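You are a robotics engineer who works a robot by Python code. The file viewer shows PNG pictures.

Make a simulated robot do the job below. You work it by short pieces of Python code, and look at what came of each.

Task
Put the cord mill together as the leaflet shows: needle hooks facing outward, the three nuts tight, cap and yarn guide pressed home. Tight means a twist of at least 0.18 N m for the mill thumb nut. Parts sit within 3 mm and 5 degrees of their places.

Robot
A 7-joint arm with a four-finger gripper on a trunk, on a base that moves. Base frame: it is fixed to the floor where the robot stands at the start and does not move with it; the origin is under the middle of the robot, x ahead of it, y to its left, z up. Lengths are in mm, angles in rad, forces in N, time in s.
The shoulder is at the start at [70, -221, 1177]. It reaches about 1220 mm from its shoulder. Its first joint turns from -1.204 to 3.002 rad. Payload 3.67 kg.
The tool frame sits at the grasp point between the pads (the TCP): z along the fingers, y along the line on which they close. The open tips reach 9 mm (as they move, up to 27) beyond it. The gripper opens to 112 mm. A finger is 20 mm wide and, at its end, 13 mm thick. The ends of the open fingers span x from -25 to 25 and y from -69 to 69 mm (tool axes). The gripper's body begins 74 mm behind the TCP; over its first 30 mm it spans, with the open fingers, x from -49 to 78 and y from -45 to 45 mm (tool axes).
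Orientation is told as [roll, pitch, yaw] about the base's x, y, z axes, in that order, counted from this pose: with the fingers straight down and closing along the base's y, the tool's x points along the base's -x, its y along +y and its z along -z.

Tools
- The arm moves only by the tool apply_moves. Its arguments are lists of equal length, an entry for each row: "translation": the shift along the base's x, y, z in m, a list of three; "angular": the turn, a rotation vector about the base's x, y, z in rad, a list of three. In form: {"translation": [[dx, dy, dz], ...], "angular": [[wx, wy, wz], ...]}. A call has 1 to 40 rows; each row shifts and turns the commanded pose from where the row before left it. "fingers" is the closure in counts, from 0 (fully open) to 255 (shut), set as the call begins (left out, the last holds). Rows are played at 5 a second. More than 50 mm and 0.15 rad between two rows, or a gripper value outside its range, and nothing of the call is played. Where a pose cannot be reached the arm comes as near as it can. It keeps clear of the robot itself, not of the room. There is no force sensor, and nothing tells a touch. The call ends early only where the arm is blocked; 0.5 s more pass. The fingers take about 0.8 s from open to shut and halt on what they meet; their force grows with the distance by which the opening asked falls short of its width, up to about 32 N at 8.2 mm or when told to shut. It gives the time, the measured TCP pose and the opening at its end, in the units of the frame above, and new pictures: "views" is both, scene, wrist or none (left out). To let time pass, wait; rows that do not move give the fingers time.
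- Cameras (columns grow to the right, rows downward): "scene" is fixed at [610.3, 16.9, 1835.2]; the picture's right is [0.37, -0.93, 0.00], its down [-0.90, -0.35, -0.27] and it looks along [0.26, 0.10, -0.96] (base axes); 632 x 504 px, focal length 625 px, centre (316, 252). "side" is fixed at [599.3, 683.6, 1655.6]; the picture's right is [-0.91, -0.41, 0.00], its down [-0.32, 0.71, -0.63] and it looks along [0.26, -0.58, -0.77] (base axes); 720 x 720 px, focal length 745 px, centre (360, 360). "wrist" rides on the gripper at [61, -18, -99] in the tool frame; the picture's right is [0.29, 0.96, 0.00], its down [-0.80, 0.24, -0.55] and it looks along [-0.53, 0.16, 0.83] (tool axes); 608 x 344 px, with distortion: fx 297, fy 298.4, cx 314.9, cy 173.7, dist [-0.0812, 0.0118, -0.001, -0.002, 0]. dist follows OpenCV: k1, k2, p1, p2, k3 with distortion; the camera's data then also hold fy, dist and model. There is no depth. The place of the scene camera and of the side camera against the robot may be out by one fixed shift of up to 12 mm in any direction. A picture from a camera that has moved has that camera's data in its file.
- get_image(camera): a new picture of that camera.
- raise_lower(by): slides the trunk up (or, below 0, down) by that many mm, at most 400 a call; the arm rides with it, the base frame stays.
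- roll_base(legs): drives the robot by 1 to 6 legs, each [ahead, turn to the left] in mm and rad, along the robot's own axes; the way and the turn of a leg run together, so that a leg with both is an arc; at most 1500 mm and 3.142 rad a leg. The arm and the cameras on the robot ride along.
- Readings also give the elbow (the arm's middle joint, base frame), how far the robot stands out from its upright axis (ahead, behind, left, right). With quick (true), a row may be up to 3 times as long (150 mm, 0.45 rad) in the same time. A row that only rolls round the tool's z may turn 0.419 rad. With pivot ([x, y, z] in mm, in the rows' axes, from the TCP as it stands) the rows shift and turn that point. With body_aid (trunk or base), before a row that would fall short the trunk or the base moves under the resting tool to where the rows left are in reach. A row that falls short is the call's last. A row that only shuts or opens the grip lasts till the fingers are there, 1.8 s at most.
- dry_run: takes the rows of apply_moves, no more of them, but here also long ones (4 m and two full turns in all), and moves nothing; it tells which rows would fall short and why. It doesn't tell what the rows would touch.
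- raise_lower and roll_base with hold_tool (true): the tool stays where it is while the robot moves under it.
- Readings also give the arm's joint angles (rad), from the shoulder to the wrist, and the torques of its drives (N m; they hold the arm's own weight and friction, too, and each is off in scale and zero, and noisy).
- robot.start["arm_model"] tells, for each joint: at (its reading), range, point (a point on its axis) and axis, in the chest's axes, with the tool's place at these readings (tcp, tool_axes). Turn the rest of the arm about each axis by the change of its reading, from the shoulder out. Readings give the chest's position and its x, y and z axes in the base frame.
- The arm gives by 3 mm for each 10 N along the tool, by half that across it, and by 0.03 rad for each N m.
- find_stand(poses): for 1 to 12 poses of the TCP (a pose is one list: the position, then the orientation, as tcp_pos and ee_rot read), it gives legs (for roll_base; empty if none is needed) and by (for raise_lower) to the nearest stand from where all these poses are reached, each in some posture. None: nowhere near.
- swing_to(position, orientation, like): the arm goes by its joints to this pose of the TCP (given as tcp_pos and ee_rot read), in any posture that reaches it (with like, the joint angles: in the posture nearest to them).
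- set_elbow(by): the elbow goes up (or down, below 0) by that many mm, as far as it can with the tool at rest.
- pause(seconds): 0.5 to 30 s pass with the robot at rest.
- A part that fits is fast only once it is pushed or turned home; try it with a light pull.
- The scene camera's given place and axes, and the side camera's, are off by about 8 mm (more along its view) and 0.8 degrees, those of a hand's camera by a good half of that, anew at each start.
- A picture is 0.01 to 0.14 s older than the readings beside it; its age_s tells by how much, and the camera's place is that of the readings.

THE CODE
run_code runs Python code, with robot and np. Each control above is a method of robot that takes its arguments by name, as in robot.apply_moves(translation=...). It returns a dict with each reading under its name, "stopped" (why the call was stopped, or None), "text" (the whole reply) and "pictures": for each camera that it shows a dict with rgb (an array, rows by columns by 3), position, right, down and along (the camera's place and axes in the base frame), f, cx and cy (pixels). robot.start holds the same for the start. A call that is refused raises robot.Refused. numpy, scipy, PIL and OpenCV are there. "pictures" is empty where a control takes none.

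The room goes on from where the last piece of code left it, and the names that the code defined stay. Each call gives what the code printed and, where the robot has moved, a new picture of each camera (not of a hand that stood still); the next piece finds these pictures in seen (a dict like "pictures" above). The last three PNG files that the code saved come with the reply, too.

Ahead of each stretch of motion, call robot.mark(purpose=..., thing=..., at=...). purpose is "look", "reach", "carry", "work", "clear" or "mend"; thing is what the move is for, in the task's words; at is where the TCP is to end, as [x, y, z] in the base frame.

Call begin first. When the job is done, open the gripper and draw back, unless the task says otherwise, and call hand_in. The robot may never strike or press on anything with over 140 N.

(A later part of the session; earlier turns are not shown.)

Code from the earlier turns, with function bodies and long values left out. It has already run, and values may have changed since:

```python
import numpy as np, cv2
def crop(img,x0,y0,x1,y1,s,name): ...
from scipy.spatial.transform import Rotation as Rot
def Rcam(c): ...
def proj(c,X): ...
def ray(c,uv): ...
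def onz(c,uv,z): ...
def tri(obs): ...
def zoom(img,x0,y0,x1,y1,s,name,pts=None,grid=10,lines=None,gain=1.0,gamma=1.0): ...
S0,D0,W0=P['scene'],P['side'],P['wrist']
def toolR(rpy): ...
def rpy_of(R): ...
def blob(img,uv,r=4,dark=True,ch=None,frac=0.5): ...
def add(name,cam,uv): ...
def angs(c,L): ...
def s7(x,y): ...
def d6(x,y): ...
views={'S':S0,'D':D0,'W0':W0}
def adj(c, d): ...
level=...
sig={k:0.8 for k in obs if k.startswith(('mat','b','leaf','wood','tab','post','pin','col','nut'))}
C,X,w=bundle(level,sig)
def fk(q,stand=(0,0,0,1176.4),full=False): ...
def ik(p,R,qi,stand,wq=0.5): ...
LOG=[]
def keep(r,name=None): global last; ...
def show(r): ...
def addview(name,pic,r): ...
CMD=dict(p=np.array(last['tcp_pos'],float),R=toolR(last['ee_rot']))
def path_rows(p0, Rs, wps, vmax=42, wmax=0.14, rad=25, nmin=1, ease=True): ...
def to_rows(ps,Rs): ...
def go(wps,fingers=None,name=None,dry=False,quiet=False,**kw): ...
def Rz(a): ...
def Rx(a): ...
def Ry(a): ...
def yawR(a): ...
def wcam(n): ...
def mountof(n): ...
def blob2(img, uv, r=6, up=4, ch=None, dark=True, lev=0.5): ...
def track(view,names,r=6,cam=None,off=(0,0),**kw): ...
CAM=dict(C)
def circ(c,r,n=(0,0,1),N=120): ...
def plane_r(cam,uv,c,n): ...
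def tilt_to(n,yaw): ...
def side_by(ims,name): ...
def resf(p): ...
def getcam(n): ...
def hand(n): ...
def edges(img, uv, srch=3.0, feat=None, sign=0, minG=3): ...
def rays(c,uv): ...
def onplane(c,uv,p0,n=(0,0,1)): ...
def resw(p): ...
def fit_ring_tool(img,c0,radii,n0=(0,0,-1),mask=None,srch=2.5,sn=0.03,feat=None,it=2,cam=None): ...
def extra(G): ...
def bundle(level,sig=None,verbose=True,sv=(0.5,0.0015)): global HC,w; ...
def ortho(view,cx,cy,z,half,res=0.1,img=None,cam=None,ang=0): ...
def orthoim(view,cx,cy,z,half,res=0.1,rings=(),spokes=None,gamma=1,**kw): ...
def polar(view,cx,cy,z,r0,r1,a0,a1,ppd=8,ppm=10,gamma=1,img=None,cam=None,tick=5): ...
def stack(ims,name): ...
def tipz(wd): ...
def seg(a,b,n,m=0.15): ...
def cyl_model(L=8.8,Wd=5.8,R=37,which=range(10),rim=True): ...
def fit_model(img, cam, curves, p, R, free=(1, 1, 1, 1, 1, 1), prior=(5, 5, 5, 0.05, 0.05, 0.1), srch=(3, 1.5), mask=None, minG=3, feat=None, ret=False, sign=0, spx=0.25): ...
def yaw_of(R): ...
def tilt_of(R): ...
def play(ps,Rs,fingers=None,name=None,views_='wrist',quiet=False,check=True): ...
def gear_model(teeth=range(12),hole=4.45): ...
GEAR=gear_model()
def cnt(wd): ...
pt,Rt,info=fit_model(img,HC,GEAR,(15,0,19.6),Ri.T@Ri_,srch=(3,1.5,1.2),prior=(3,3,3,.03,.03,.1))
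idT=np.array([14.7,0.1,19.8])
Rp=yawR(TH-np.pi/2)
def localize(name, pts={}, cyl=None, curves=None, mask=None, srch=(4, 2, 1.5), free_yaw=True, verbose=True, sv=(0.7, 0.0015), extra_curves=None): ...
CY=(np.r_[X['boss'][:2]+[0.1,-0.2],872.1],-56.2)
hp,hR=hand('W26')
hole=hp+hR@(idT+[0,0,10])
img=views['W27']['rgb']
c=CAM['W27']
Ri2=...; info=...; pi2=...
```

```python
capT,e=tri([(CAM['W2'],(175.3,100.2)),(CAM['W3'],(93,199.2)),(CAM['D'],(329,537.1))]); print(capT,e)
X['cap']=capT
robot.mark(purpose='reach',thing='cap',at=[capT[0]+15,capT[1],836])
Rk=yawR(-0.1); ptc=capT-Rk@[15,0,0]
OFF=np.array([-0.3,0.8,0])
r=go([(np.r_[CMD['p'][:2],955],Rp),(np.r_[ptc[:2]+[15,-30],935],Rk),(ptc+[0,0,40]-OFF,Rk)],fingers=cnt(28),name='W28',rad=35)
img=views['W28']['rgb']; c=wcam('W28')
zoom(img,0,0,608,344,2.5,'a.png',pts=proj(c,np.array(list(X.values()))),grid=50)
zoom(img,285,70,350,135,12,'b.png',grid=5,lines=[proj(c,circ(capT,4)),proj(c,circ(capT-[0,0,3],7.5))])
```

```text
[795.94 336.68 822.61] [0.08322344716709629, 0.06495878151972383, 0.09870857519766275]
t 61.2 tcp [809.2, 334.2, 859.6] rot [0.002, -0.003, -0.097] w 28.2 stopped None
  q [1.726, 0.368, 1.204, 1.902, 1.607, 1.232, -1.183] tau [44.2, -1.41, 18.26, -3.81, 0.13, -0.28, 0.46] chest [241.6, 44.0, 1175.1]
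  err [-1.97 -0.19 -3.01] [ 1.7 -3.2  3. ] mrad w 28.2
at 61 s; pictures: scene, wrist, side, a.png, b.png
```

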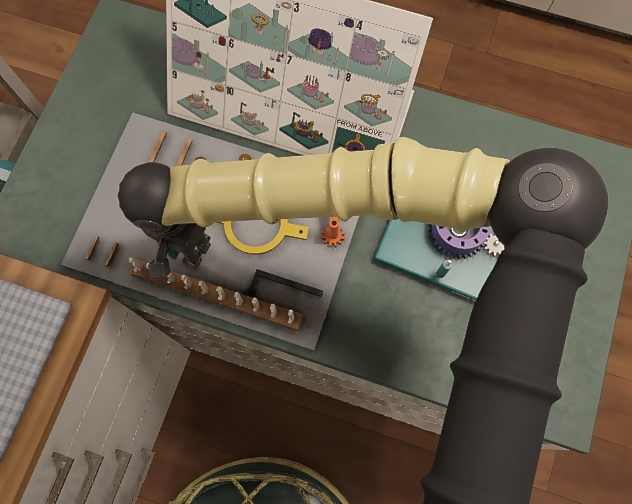

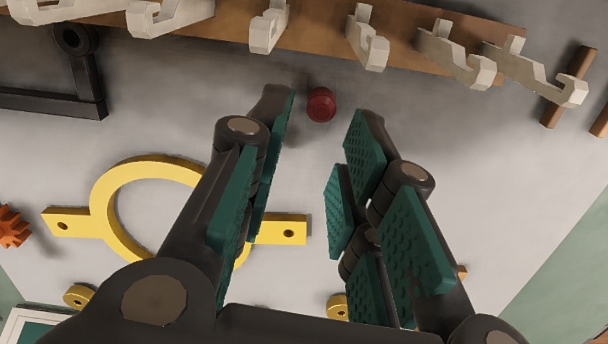

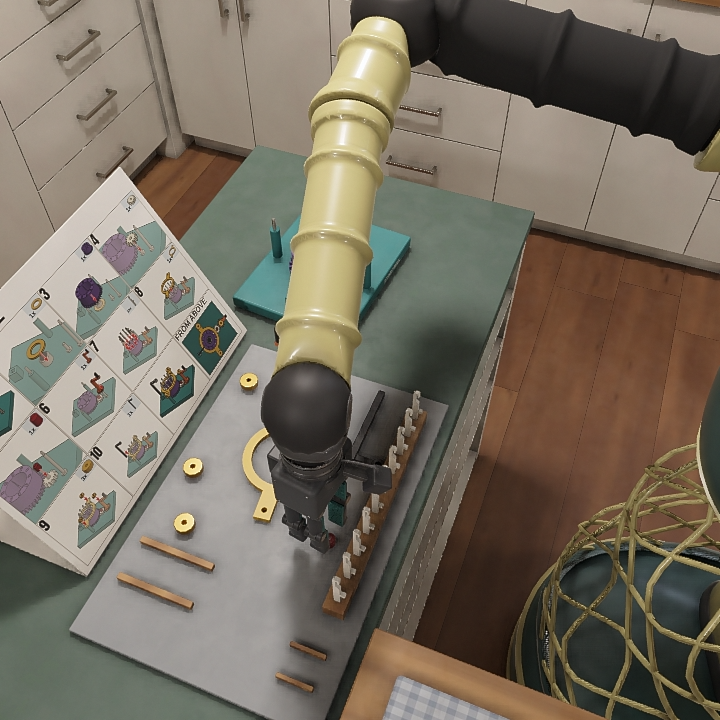

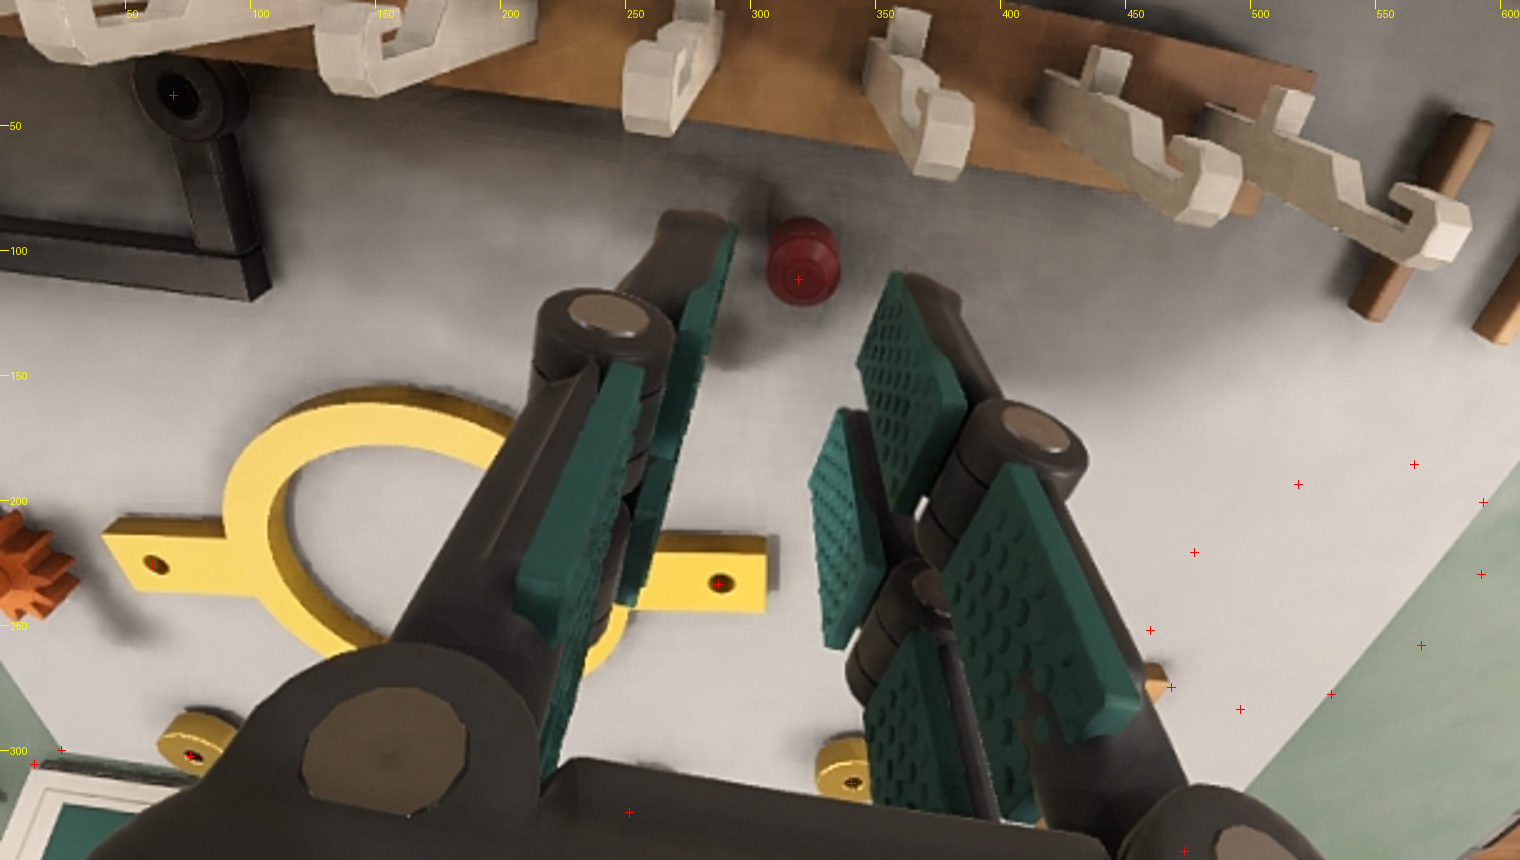

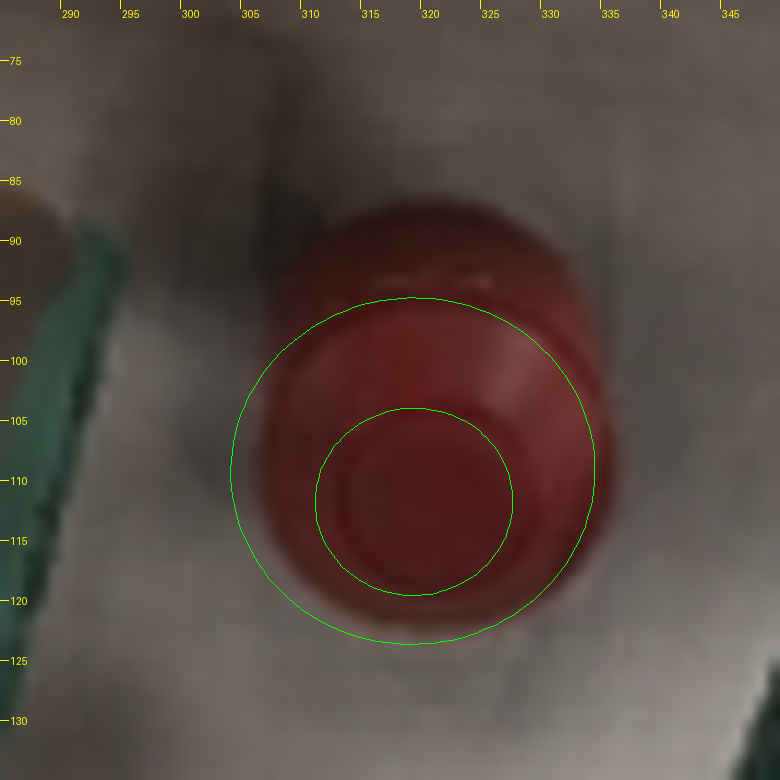

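```python
track('W28',['ringA','ringB'],9,off=(1,0)); track('W28',['nut3','nut2'],7,off=(1,0)); track('W28',['eye'],14,off=(2,0))
add('cap','W28',(321.3,111.6)); add('cap','W2',(175.3,100.2)); add('cap','W3',(93,199.2)); add('cap','D',(329,537.1))
bundle(level,sig,verbose=False); hp,hR=hand('W28'); ct=hR.T@(X['cap']-hp); print(X['cap'],ct,hp-CMD['p'])
d=CMD['R']@(ct-[15,0,13.2]); print(d); assert np.linalg.norm(d[:2])<4
r=go([(CMD['p']+d*[1,1,0.4],Rk),(CMD['p']+d,Rk)],vmax=10,quiet=True)
r=go([(CMD['p'],Rk)],fingers=cnt(5),quiet=True)
robot.mark(purpose='carry',thing='cap',at=[1005,-155,880])
r=go([(CMD['p']+[3,0,25],Rk)],vmax=12,name='W29')
img=views['W29']['rgb']; cp=np.array([15,0,13.2])
zoom(img,285,90,355,160,12,'b.png',grid=5,gamma=.7,lines=[proj(HC,circ(cp,4)),proj(HC,circ(cp+[0,0,3],7.5)),proj(HC,circ(cp+[0,0,16.5],7.5))])
```

```text
W28 {'ringA': array([ 0.3, -0.4]), 'ringB': array([ 0.7, -0.3])}
W28 {'nut3': array([ 0.4, -0.4]), 'nut2': None}
W28 {'eye': array([-0.5, -0.2])}
[795.88 336.86 822.7 ] [15.07  0.82 36.3 ] [-0.52  0.14 -3.55]
[  0.01   0.82 -23.1 ]
  err [-2.47 -0.71 -1.61] [ 1.7 -3.2  3. ] mrad w 28.2
  err [-2.27 -0.91 -1.81] [ 1.7 -3.2  3. ] mrad w 15.1
t 64.2 tcp [812.8, 335.0, 863.2] rot [0.002, -0.003, -0.097] w 15.1 stopped None
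  q [1.735, 0.368, 1.204, 1.894, 1.62, 1.232, -1.194] tau [44.97, -1.08, 19.37, -3.22, 0.12, -0.19, 0.55] chest [241.7, 44.0, 1175.1]
  err [-1.37 -0.21 -1.31] [ 1.7 -3.2  3. ] mrad w 15.1
at 64 s; pictures: scene, wrist, side, b.png
```

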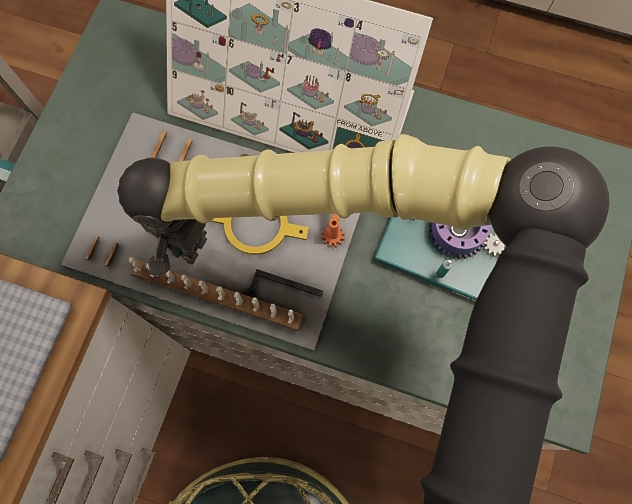

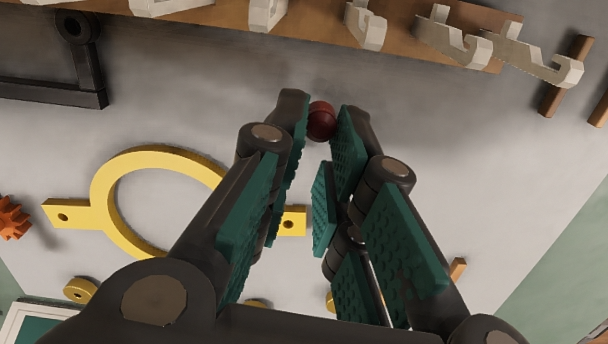

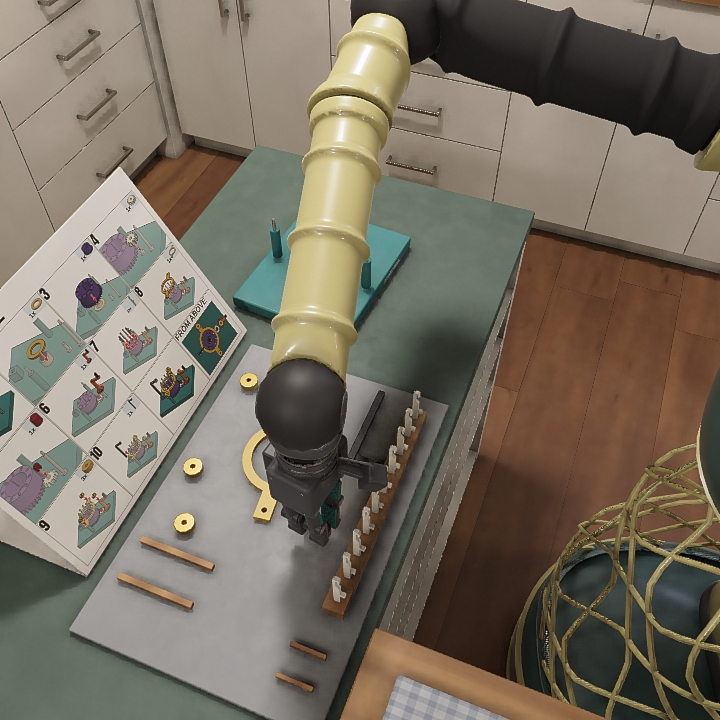

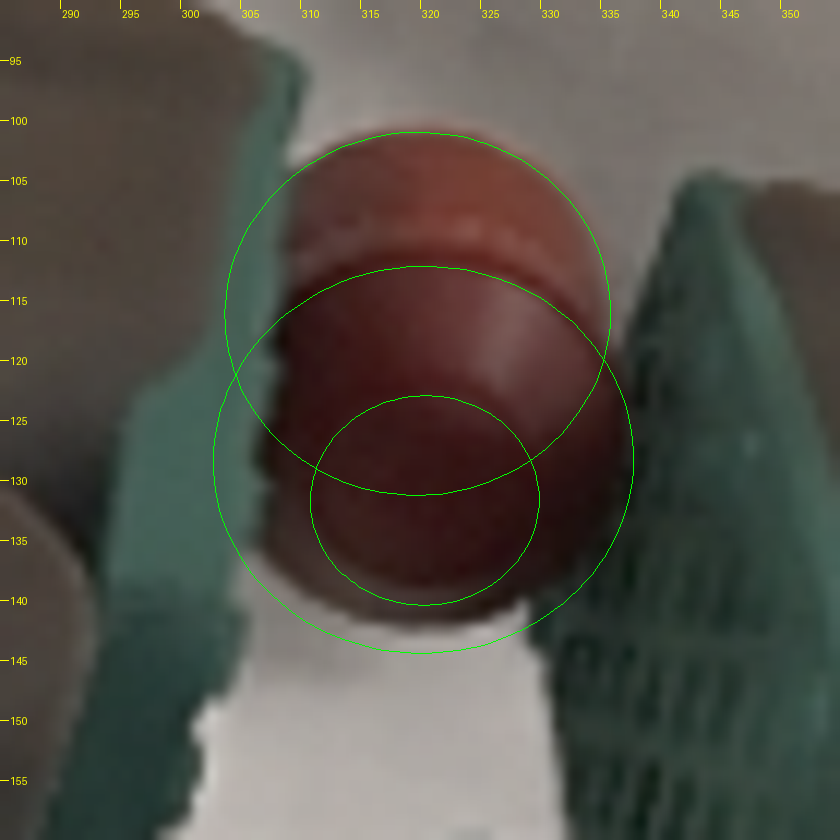

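```python
cp=np.array([15.0,0.1,14.2]); CAPH=16.5
TH=np.arctan2(*(X['postF']-X['postN'])[[1,0]]); Rp=yawR(TH-np.pi/2)
ph=np.r_[X['pinS'][:2],846.7+3+CAPH]-Rp@cp; print(ph)
OFF=np.array([1.4,0.4,-1.0])
r=go([(np.r_[CMD['p'][:2]+[15,-5],950],Rk),(np.r_[ph[:2]-OFF[:2],965],Rp),(np.r_[ph[:2],940]-OFF,Rp)],name='W30',rad=25)
CY=(np.r_[X['boss'][:2]+[0.1,-0.2],872.1],-56.2)
o=localize('W30',{},CY,mask=lambda e:e[:,1]<70); hp,hR=hand('W30'); b=hp+hR@(cp+[0,0,CAPH]); print(b,hp-CMD['p'],hR.T@(X['pinL']-hp))
zoom(views['W30']['rgb'],220,0,480,230,5,'a.png',pts=proj(CAM['W30'],np.array(list(X.values()))))
```

```text
[1004.9  -155.43  880.4 ]
t 68.4 tcp [1002.9, -153.6, 941.5] rot [-0.002, -0.007, -1.607] w 15.1 stopped None
  q [2.0, 1.278, 1.051, 1.965, 1.641, 1.431, -0.525] tau [29.02, -15.61, 19.57, -3.08, 0.15, -0.14, 0.6] chest [243.1, 42.6, 1170.2]
  err [-0.6   2.23  0.5 ] [-6.9  2.2 -2.3] mrad w 15.1
W30 dcam [0.57 0.63 0.3 ] [ 0.54 -0.31 -0.32] pts 
   cyl [1007.76  -74.6   872.1 ] -56.3 143 med 0.1 inl 0.99
[1002.99 -139.35  909.3 ] [-1.2   1.65 -0.92] [-21.91   2.74  30.85]
at 68 s; pictures: scene, wrist, side, a.png
```

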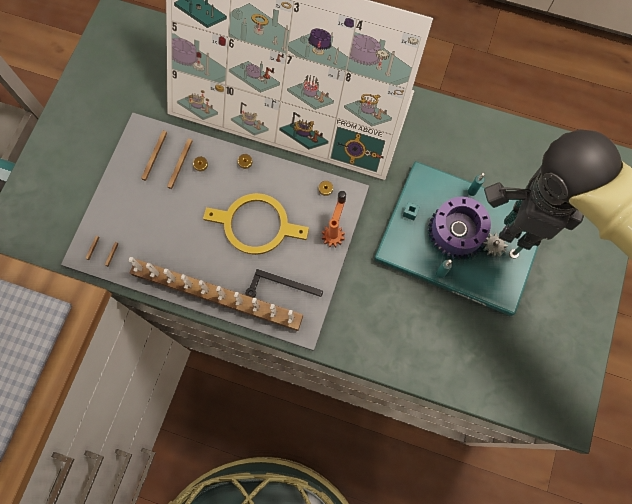

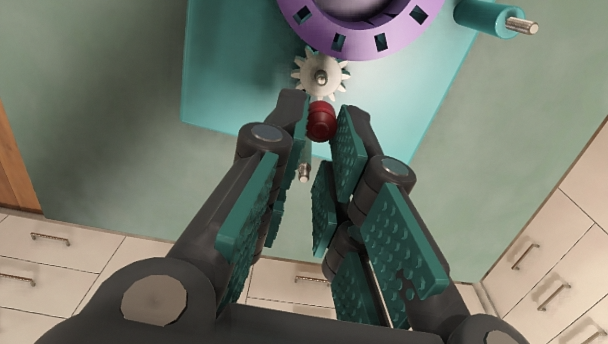

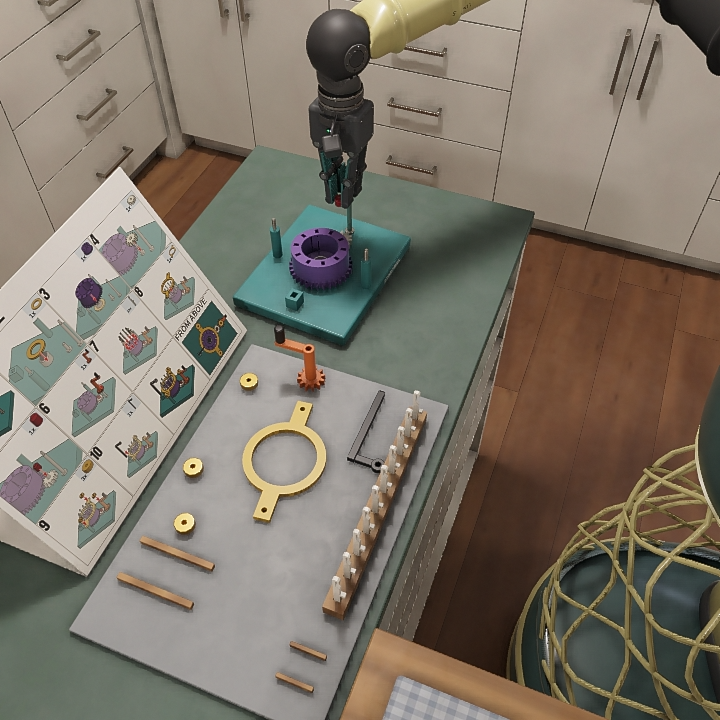

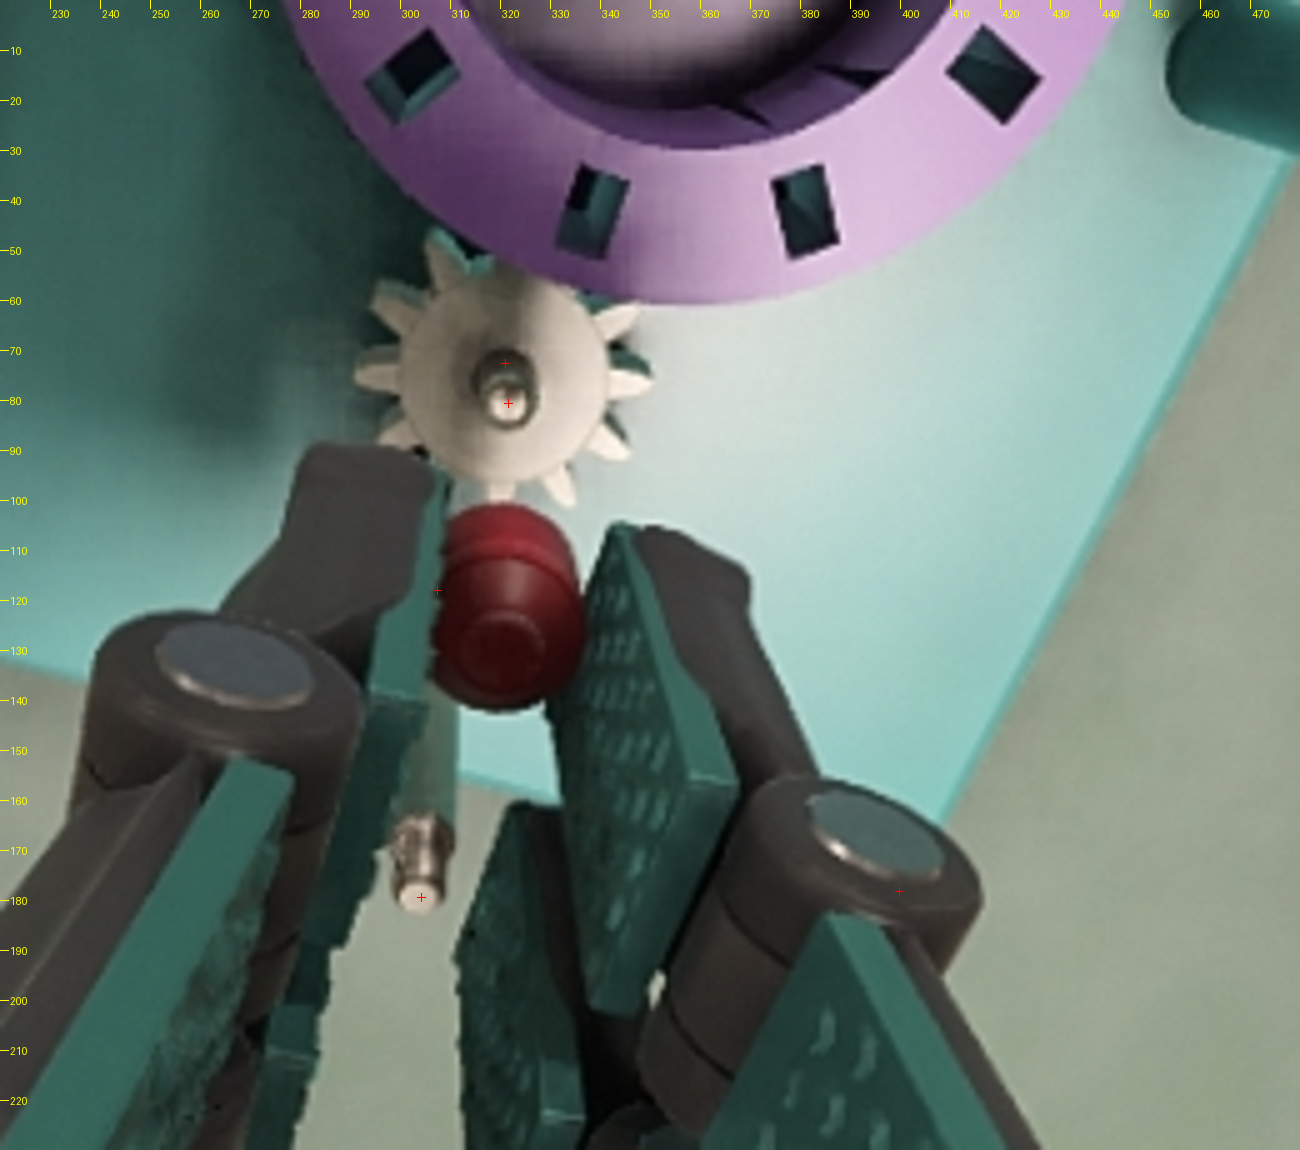

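```python
d=np.r_[X['pinS'][:2]-b[:2],0]; p=CMD['p']+d
r=go([(p+[0,0,-4],Rp),(p+[0,0,849-b[2]],Rp)],name='W31',vmax=14,rad=2)
o=localize('W31',{},CY,mask=lambda e:e[:,1]<95); hp,hR=hand('W31'); b=hp+hR@(cp+[0,0,CAPH]); print(b,X['pinS'],hp-CMD['p'],hR.T@(X['pinL']-hp))
zoom(views['W31']['rgb'],250,50,400,290,5,'a.png',pts=proj(CAM['W31'],np.array(list(X.values()))),lines=[proj(CAM['W31'],pi2+cu@Ri2.T) for cu in GEAR])
```

```text
t 70.0 tcp [1005.2, -156.1, 881.8] rot [0.005, 0.0, -1.604] w 15.1 stopped None
  q [1.955, 1.26, 0.974, 1.951, 1.588, 1.314, -0.522] tau [29.1, -13.76, 19.47, -2.0, 0.04, -0.25, 0.55] chest [242.0, 42.9, 1172.8]
  err [-0.82  0.82  1.1 ] [-0.2 -5.   0.7] mrad w 15.1
W31 dcam [-0.82 -0.25  0.6 ] [0.09 0.56 0.4 ] pts 
   cyl [1007.95  -74.62  872.1 ] -56.17 145 med 0.1 inl 0.99
[1006.93 -141.01  849.98] [1005.51 -140.44  846.69] [ 0.17  0.94 -0.01] [-20.43  -1.08 -28.66]
at 70 s; pictures: scene, wrist, side, a.png
```

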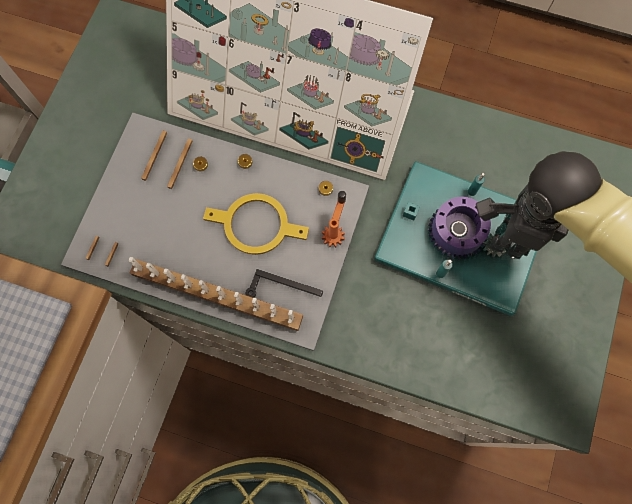

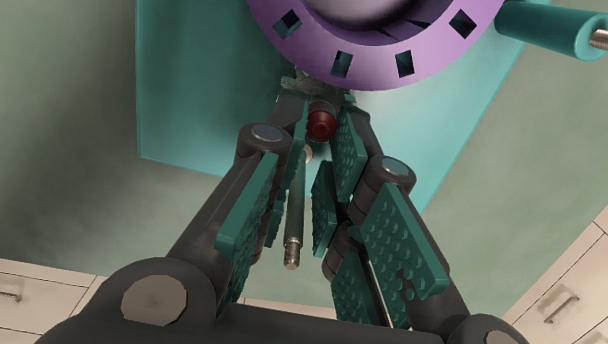

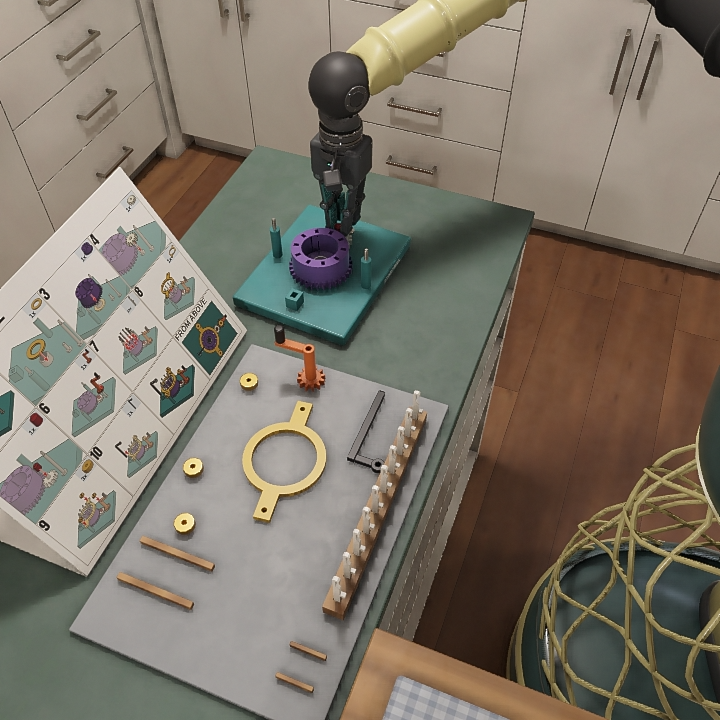

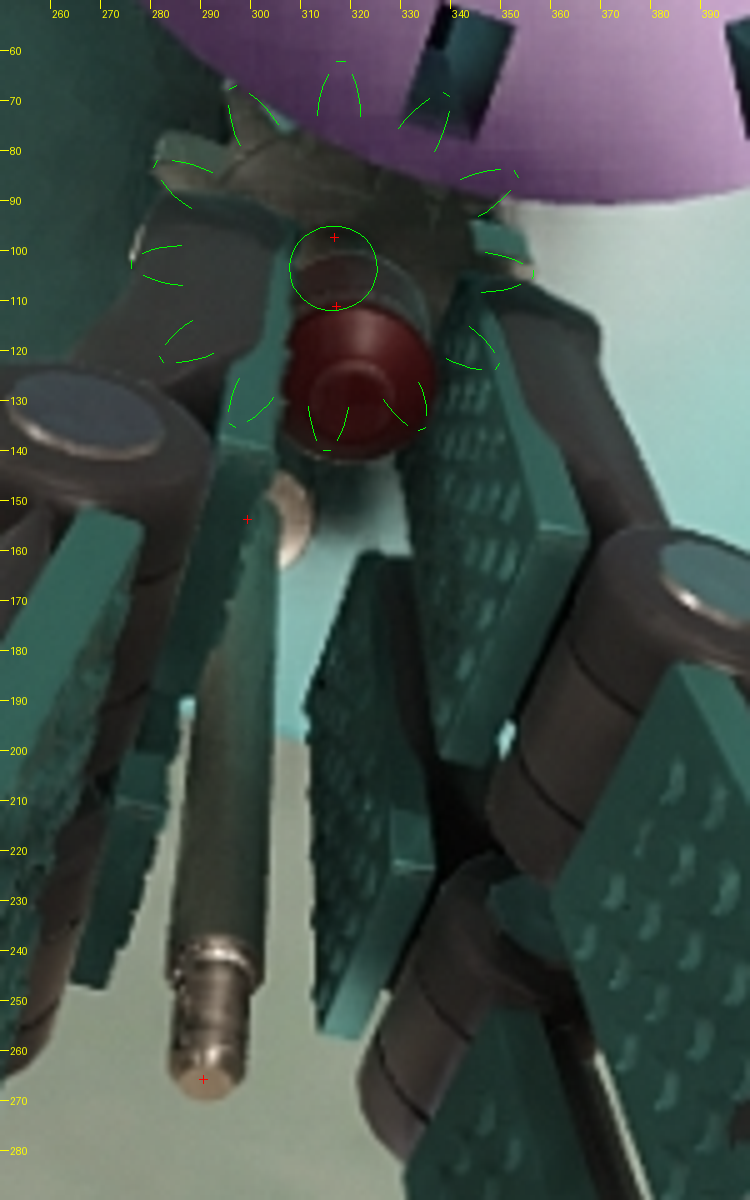

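```python
d=np.r_[X['pinS'][:2]-b[:2],-2.5]
r=go([(CMD['p']+d,Rp)],name='W32',vmax=3)
o=localize('W32',{},CY,mask=lambda e:e[:,1]<95); hp2,hR=hand('W32'); b=hp2+hR@(cp+[0,0,CAPH]); print(b,X['pinS'],hp2-CMD['p'],'moved',hp2-hp,'asked',d)
zoom(views['W32']['rgb'],250,50,400,290,5,'a.png',pts=proj(CAM['W32'],np.array(list(X.values()))),lines=[proj(CAM['W32'],pi2+cu@Ri2.T) for cu in GEAR])
```

```text
t 71.0 tcp [1003.1, -156.6, 878.5] rot [0.005, -0.002, -1.604] w 15.1 stopped None
  q [1.953, 1.262, 0.972, 1.955, 1.585, 1.312, -0.518] tau [28.93, -14.04, 19.94, -2.76, 0.26, -0.21, 0.58] chest [242.0, 42.9, 1172.8]
  err [-1.51 -0.25  0.3 ] [-2.2 -4.9  0.7] mrad w 15.1
W32 dcam [-1.46  0.06 -0.95] [-0.12  0.45  0.43] pts 
   cyl [1008.05  -74.68  872.1 ] -56.25 148 med 0.12 inl 1.0
[1005.15 -140.91  847.89] [1005.51 -140.44  846.69] [-0.2   0.5   0.41] moved [-1.78  0.12 -2.09] asked [-1.41  0.57 -2.5 ]
at 71 s; pictures: scene, wrist, side, a.png
```

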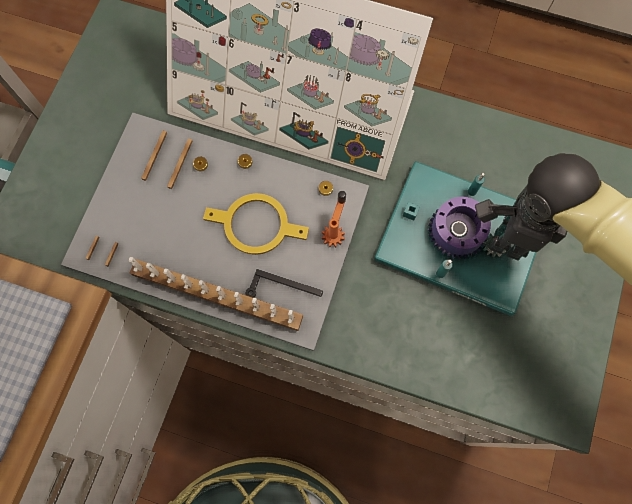

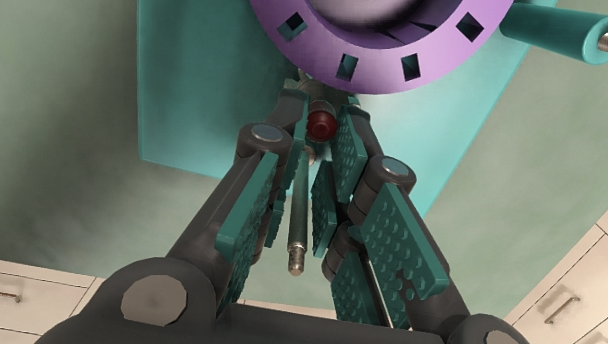

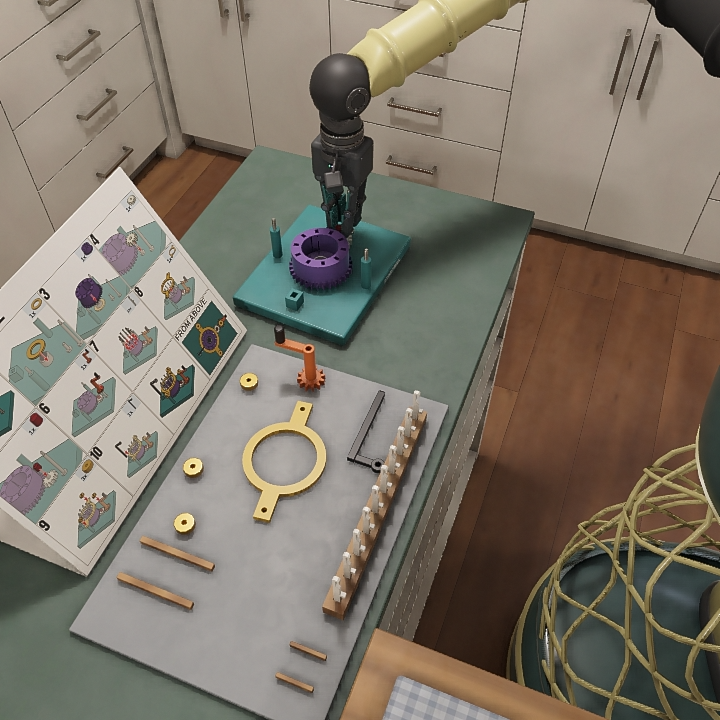

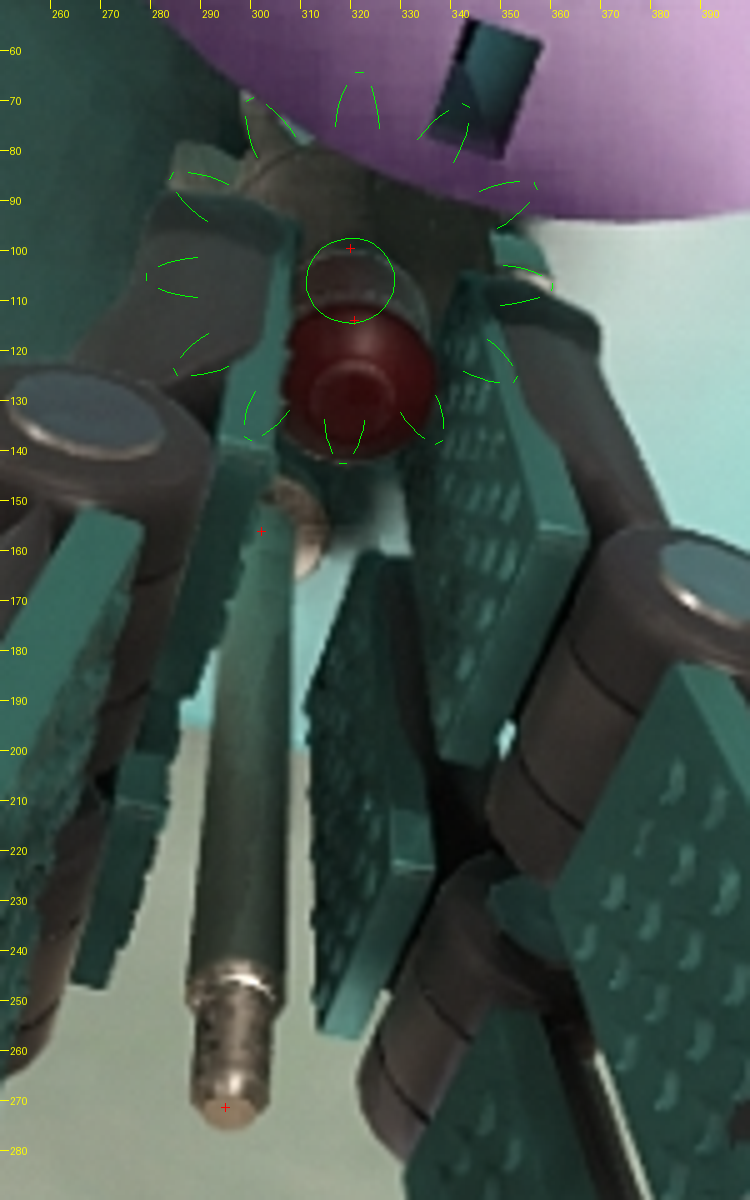

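```python
def capstate(n):
    o=localize(n,{},CY,mask=lambda e:e[:,1]<105,sv=(1.5,0.004),srch=(8,4,2,1.5)); hp,hR=hand(n); b=hp+hR@(cp+[0,0,CAPH]); print('  cap bottom',b,'hand-cmd',hp-CMD['p'],'tilt',(Rot.from_matrix(hR@CMD['R'].T).as_rotvec()*1000).round(1)); return b
robot.mark(purpose='work',thing='cap',at=[1005,-155,867])
p=CMD['p']+[0.3,0.4,0]
r=go([(p+[0,0,-1],Rp),(p+[0,0,-11.2],Rp)],name='W33',vmax=2.5)
b=capstate('W33')
side_by([zoom(views[n]['rgb'],285,85,355,160,9,None,grid=5,gamma=.6) for n in('W32','W33')],'a.png')
```

```text
t 72.5 tcp [1005.0, -155.2, 868.7] rot [0.005, -0.002, -1.604] w 15.1 stopped None
  q [1.941, 1.257, 0.965, 1.95, 1.578, 1.293, -0.517] tau [27.78, -12.83, 17.66, -2.29, 0.22, -0.1, 0.52] chest [241.6, 43.2, 1172.8]
  err [0.09 0.75 1.7 ] [-2.2 -4.9  0.7] mrad w 15.1
W33 dcam [ 0.37  0.86 -0.94] [0.41 0.21 0.08] pts 
   cyl [1007.85  -74.66  872.1 ] -56.23 147 med 0.1 inl 0.99
  cap bottom [1005.53 -140.32  838.07] hand-cmd [-0.12  0.72  1.8 ] tilt [-2.4 -3.7 -1. ]
at 73 s; pictures: scene, wrist, side, a.png
```

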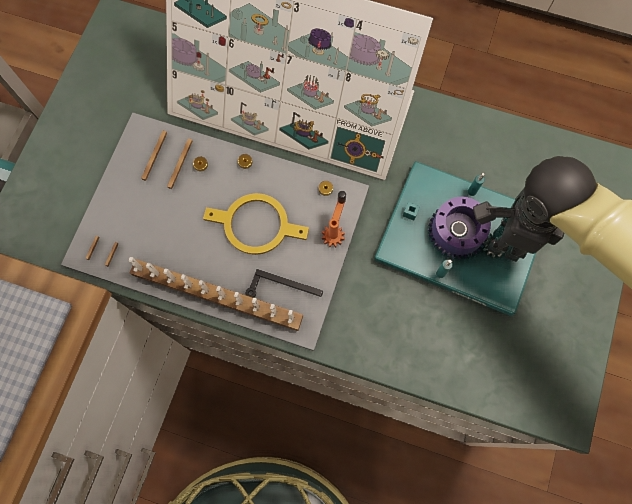

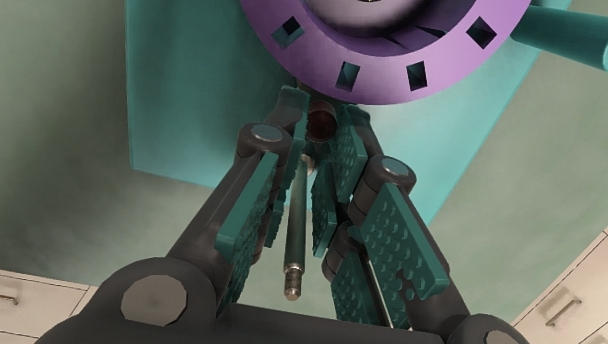

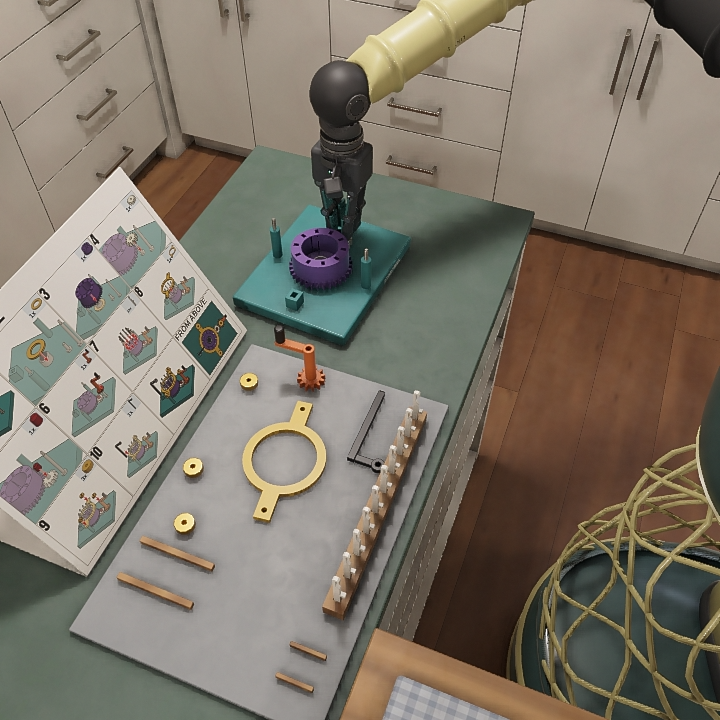

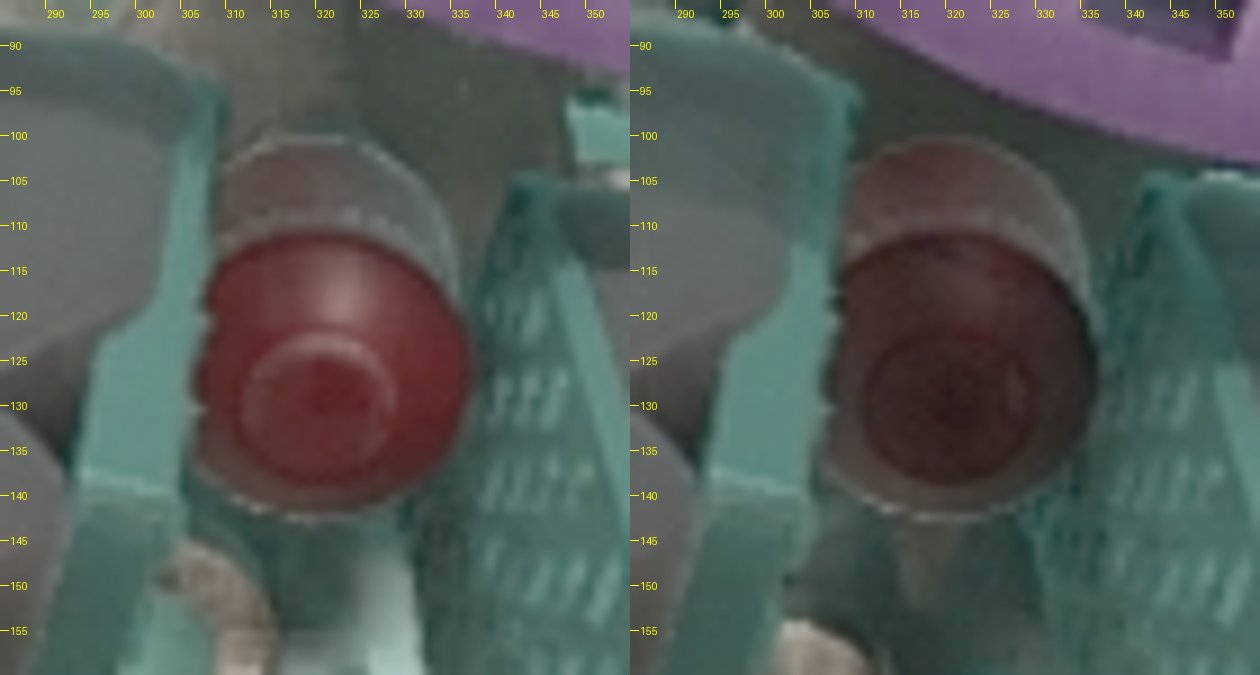

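```python
r=go([(CMD['p']+[0,0,-6],Rp)],name='W34',vmax=2)
b=capstate('W34')
side_by([zoom(views[n]['rgb'],285,85,355,160,9,None,grid=5,gamma=.6) for n in('W33','W34')],'a.png')
```

```text
t 73.5 tcp [1004.9, -155.5, 868.5] rot [0.008, 0.005, -1.606] w 15.1 stopped None
  q [1.939, 1.258, 0.963, 1.95, 1.576, 1.286, -0.518] tau [18.96, -12.98, 10.88, -1.69, 0.24, -0.09, 0.54] chest [240.6, 42.5, 1172.0]
  err [-0.01  0.45  7.5 ] [ 4.7 -8.2 -1.3] mrad w 15.1
W34 dcam [-0.11 -0.11 -1.21] [0.91 0.71 0.62] pts 
   cyl [1007.87  -74.69  872.1 ] -56.14 147 med 0.1 inl 0.99
  cap bottom [1005.72 -140.41  837.92] hand-cmd [-0.04  0.49  7.59] tilt [ 2.1 -7.8  0.5]
at 74 s; pictures: scene, wrist, side, a.png
```

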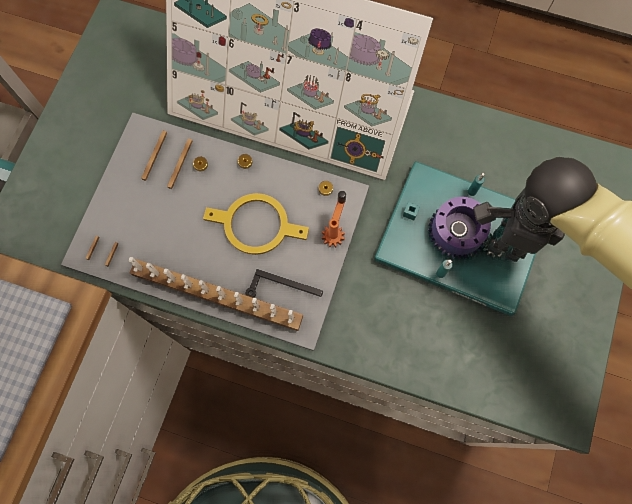

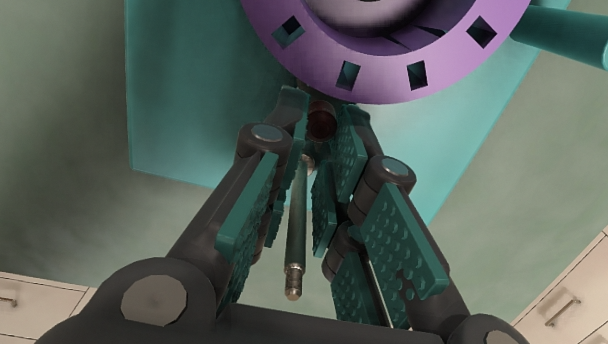

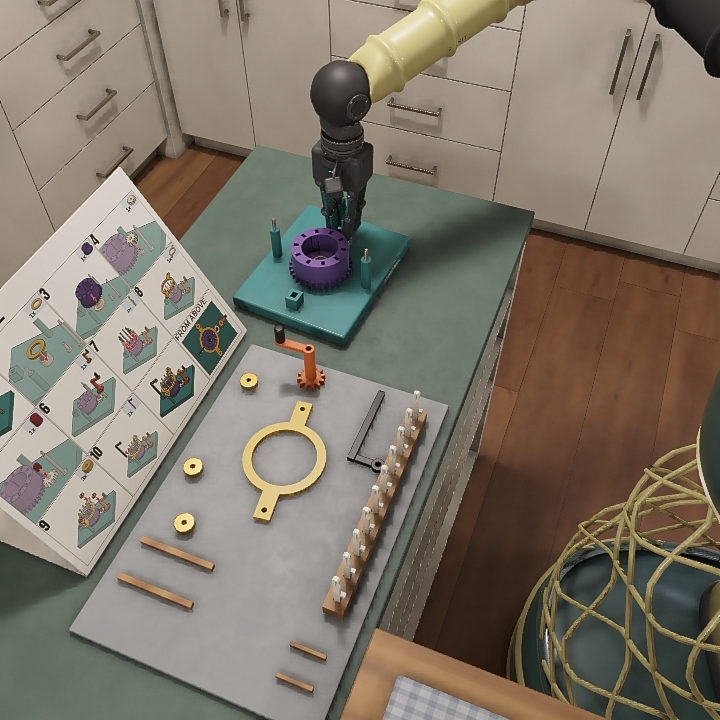

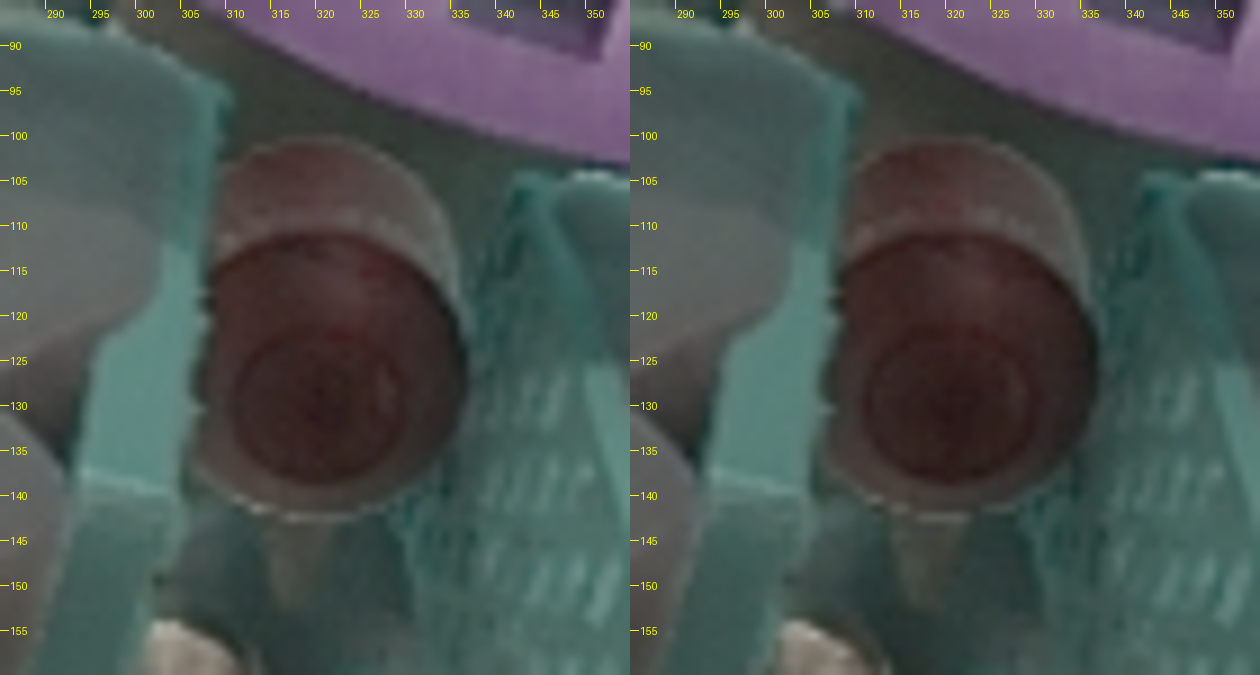

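```python
r=go([(CMD['p']+[0,0,7.4+1.8],Rp)],name='W35',vmax=3)
b=capstate('W35')
side_by([zoom(views[n]['rgb'],285,85,355,160,9,None,grid=5,gamma=.6) for n in('W34','W35')],'a.png')
```

```text
t 74.6 tcp [1005.0, -155.3, 868.6] rot [0.002, -0.002, -1.608] w 15.1 stopped None
  q [1.944, 1.257, 0.962, 1.951, 1.578, 1.295, -0.515] tau [31.36, -13.54, 20.44, -2.22, -0.04, -0.01, 0.47] chest [242.3, 42.8, 1171.2]
  err [ 0.09  0.65 -1.6 ] [-2.1 -1.9 -3.3] mrad w 15.1
W35 dcam [-0.5   0.84 -0.75] [0.82 0.1  0.05] pts 
   cyl [1007.87  -74.66  872.1 ] -56.2 146 med 0.1 inl 1.0
  cap bottom [1005.6  -140.38  837.89] hand-cmd [-0.09  0.65 -1.58] tilt [-2.  -4.7 -1.6]
at 75 s; pictures: scene, wrist, side, a.png
```

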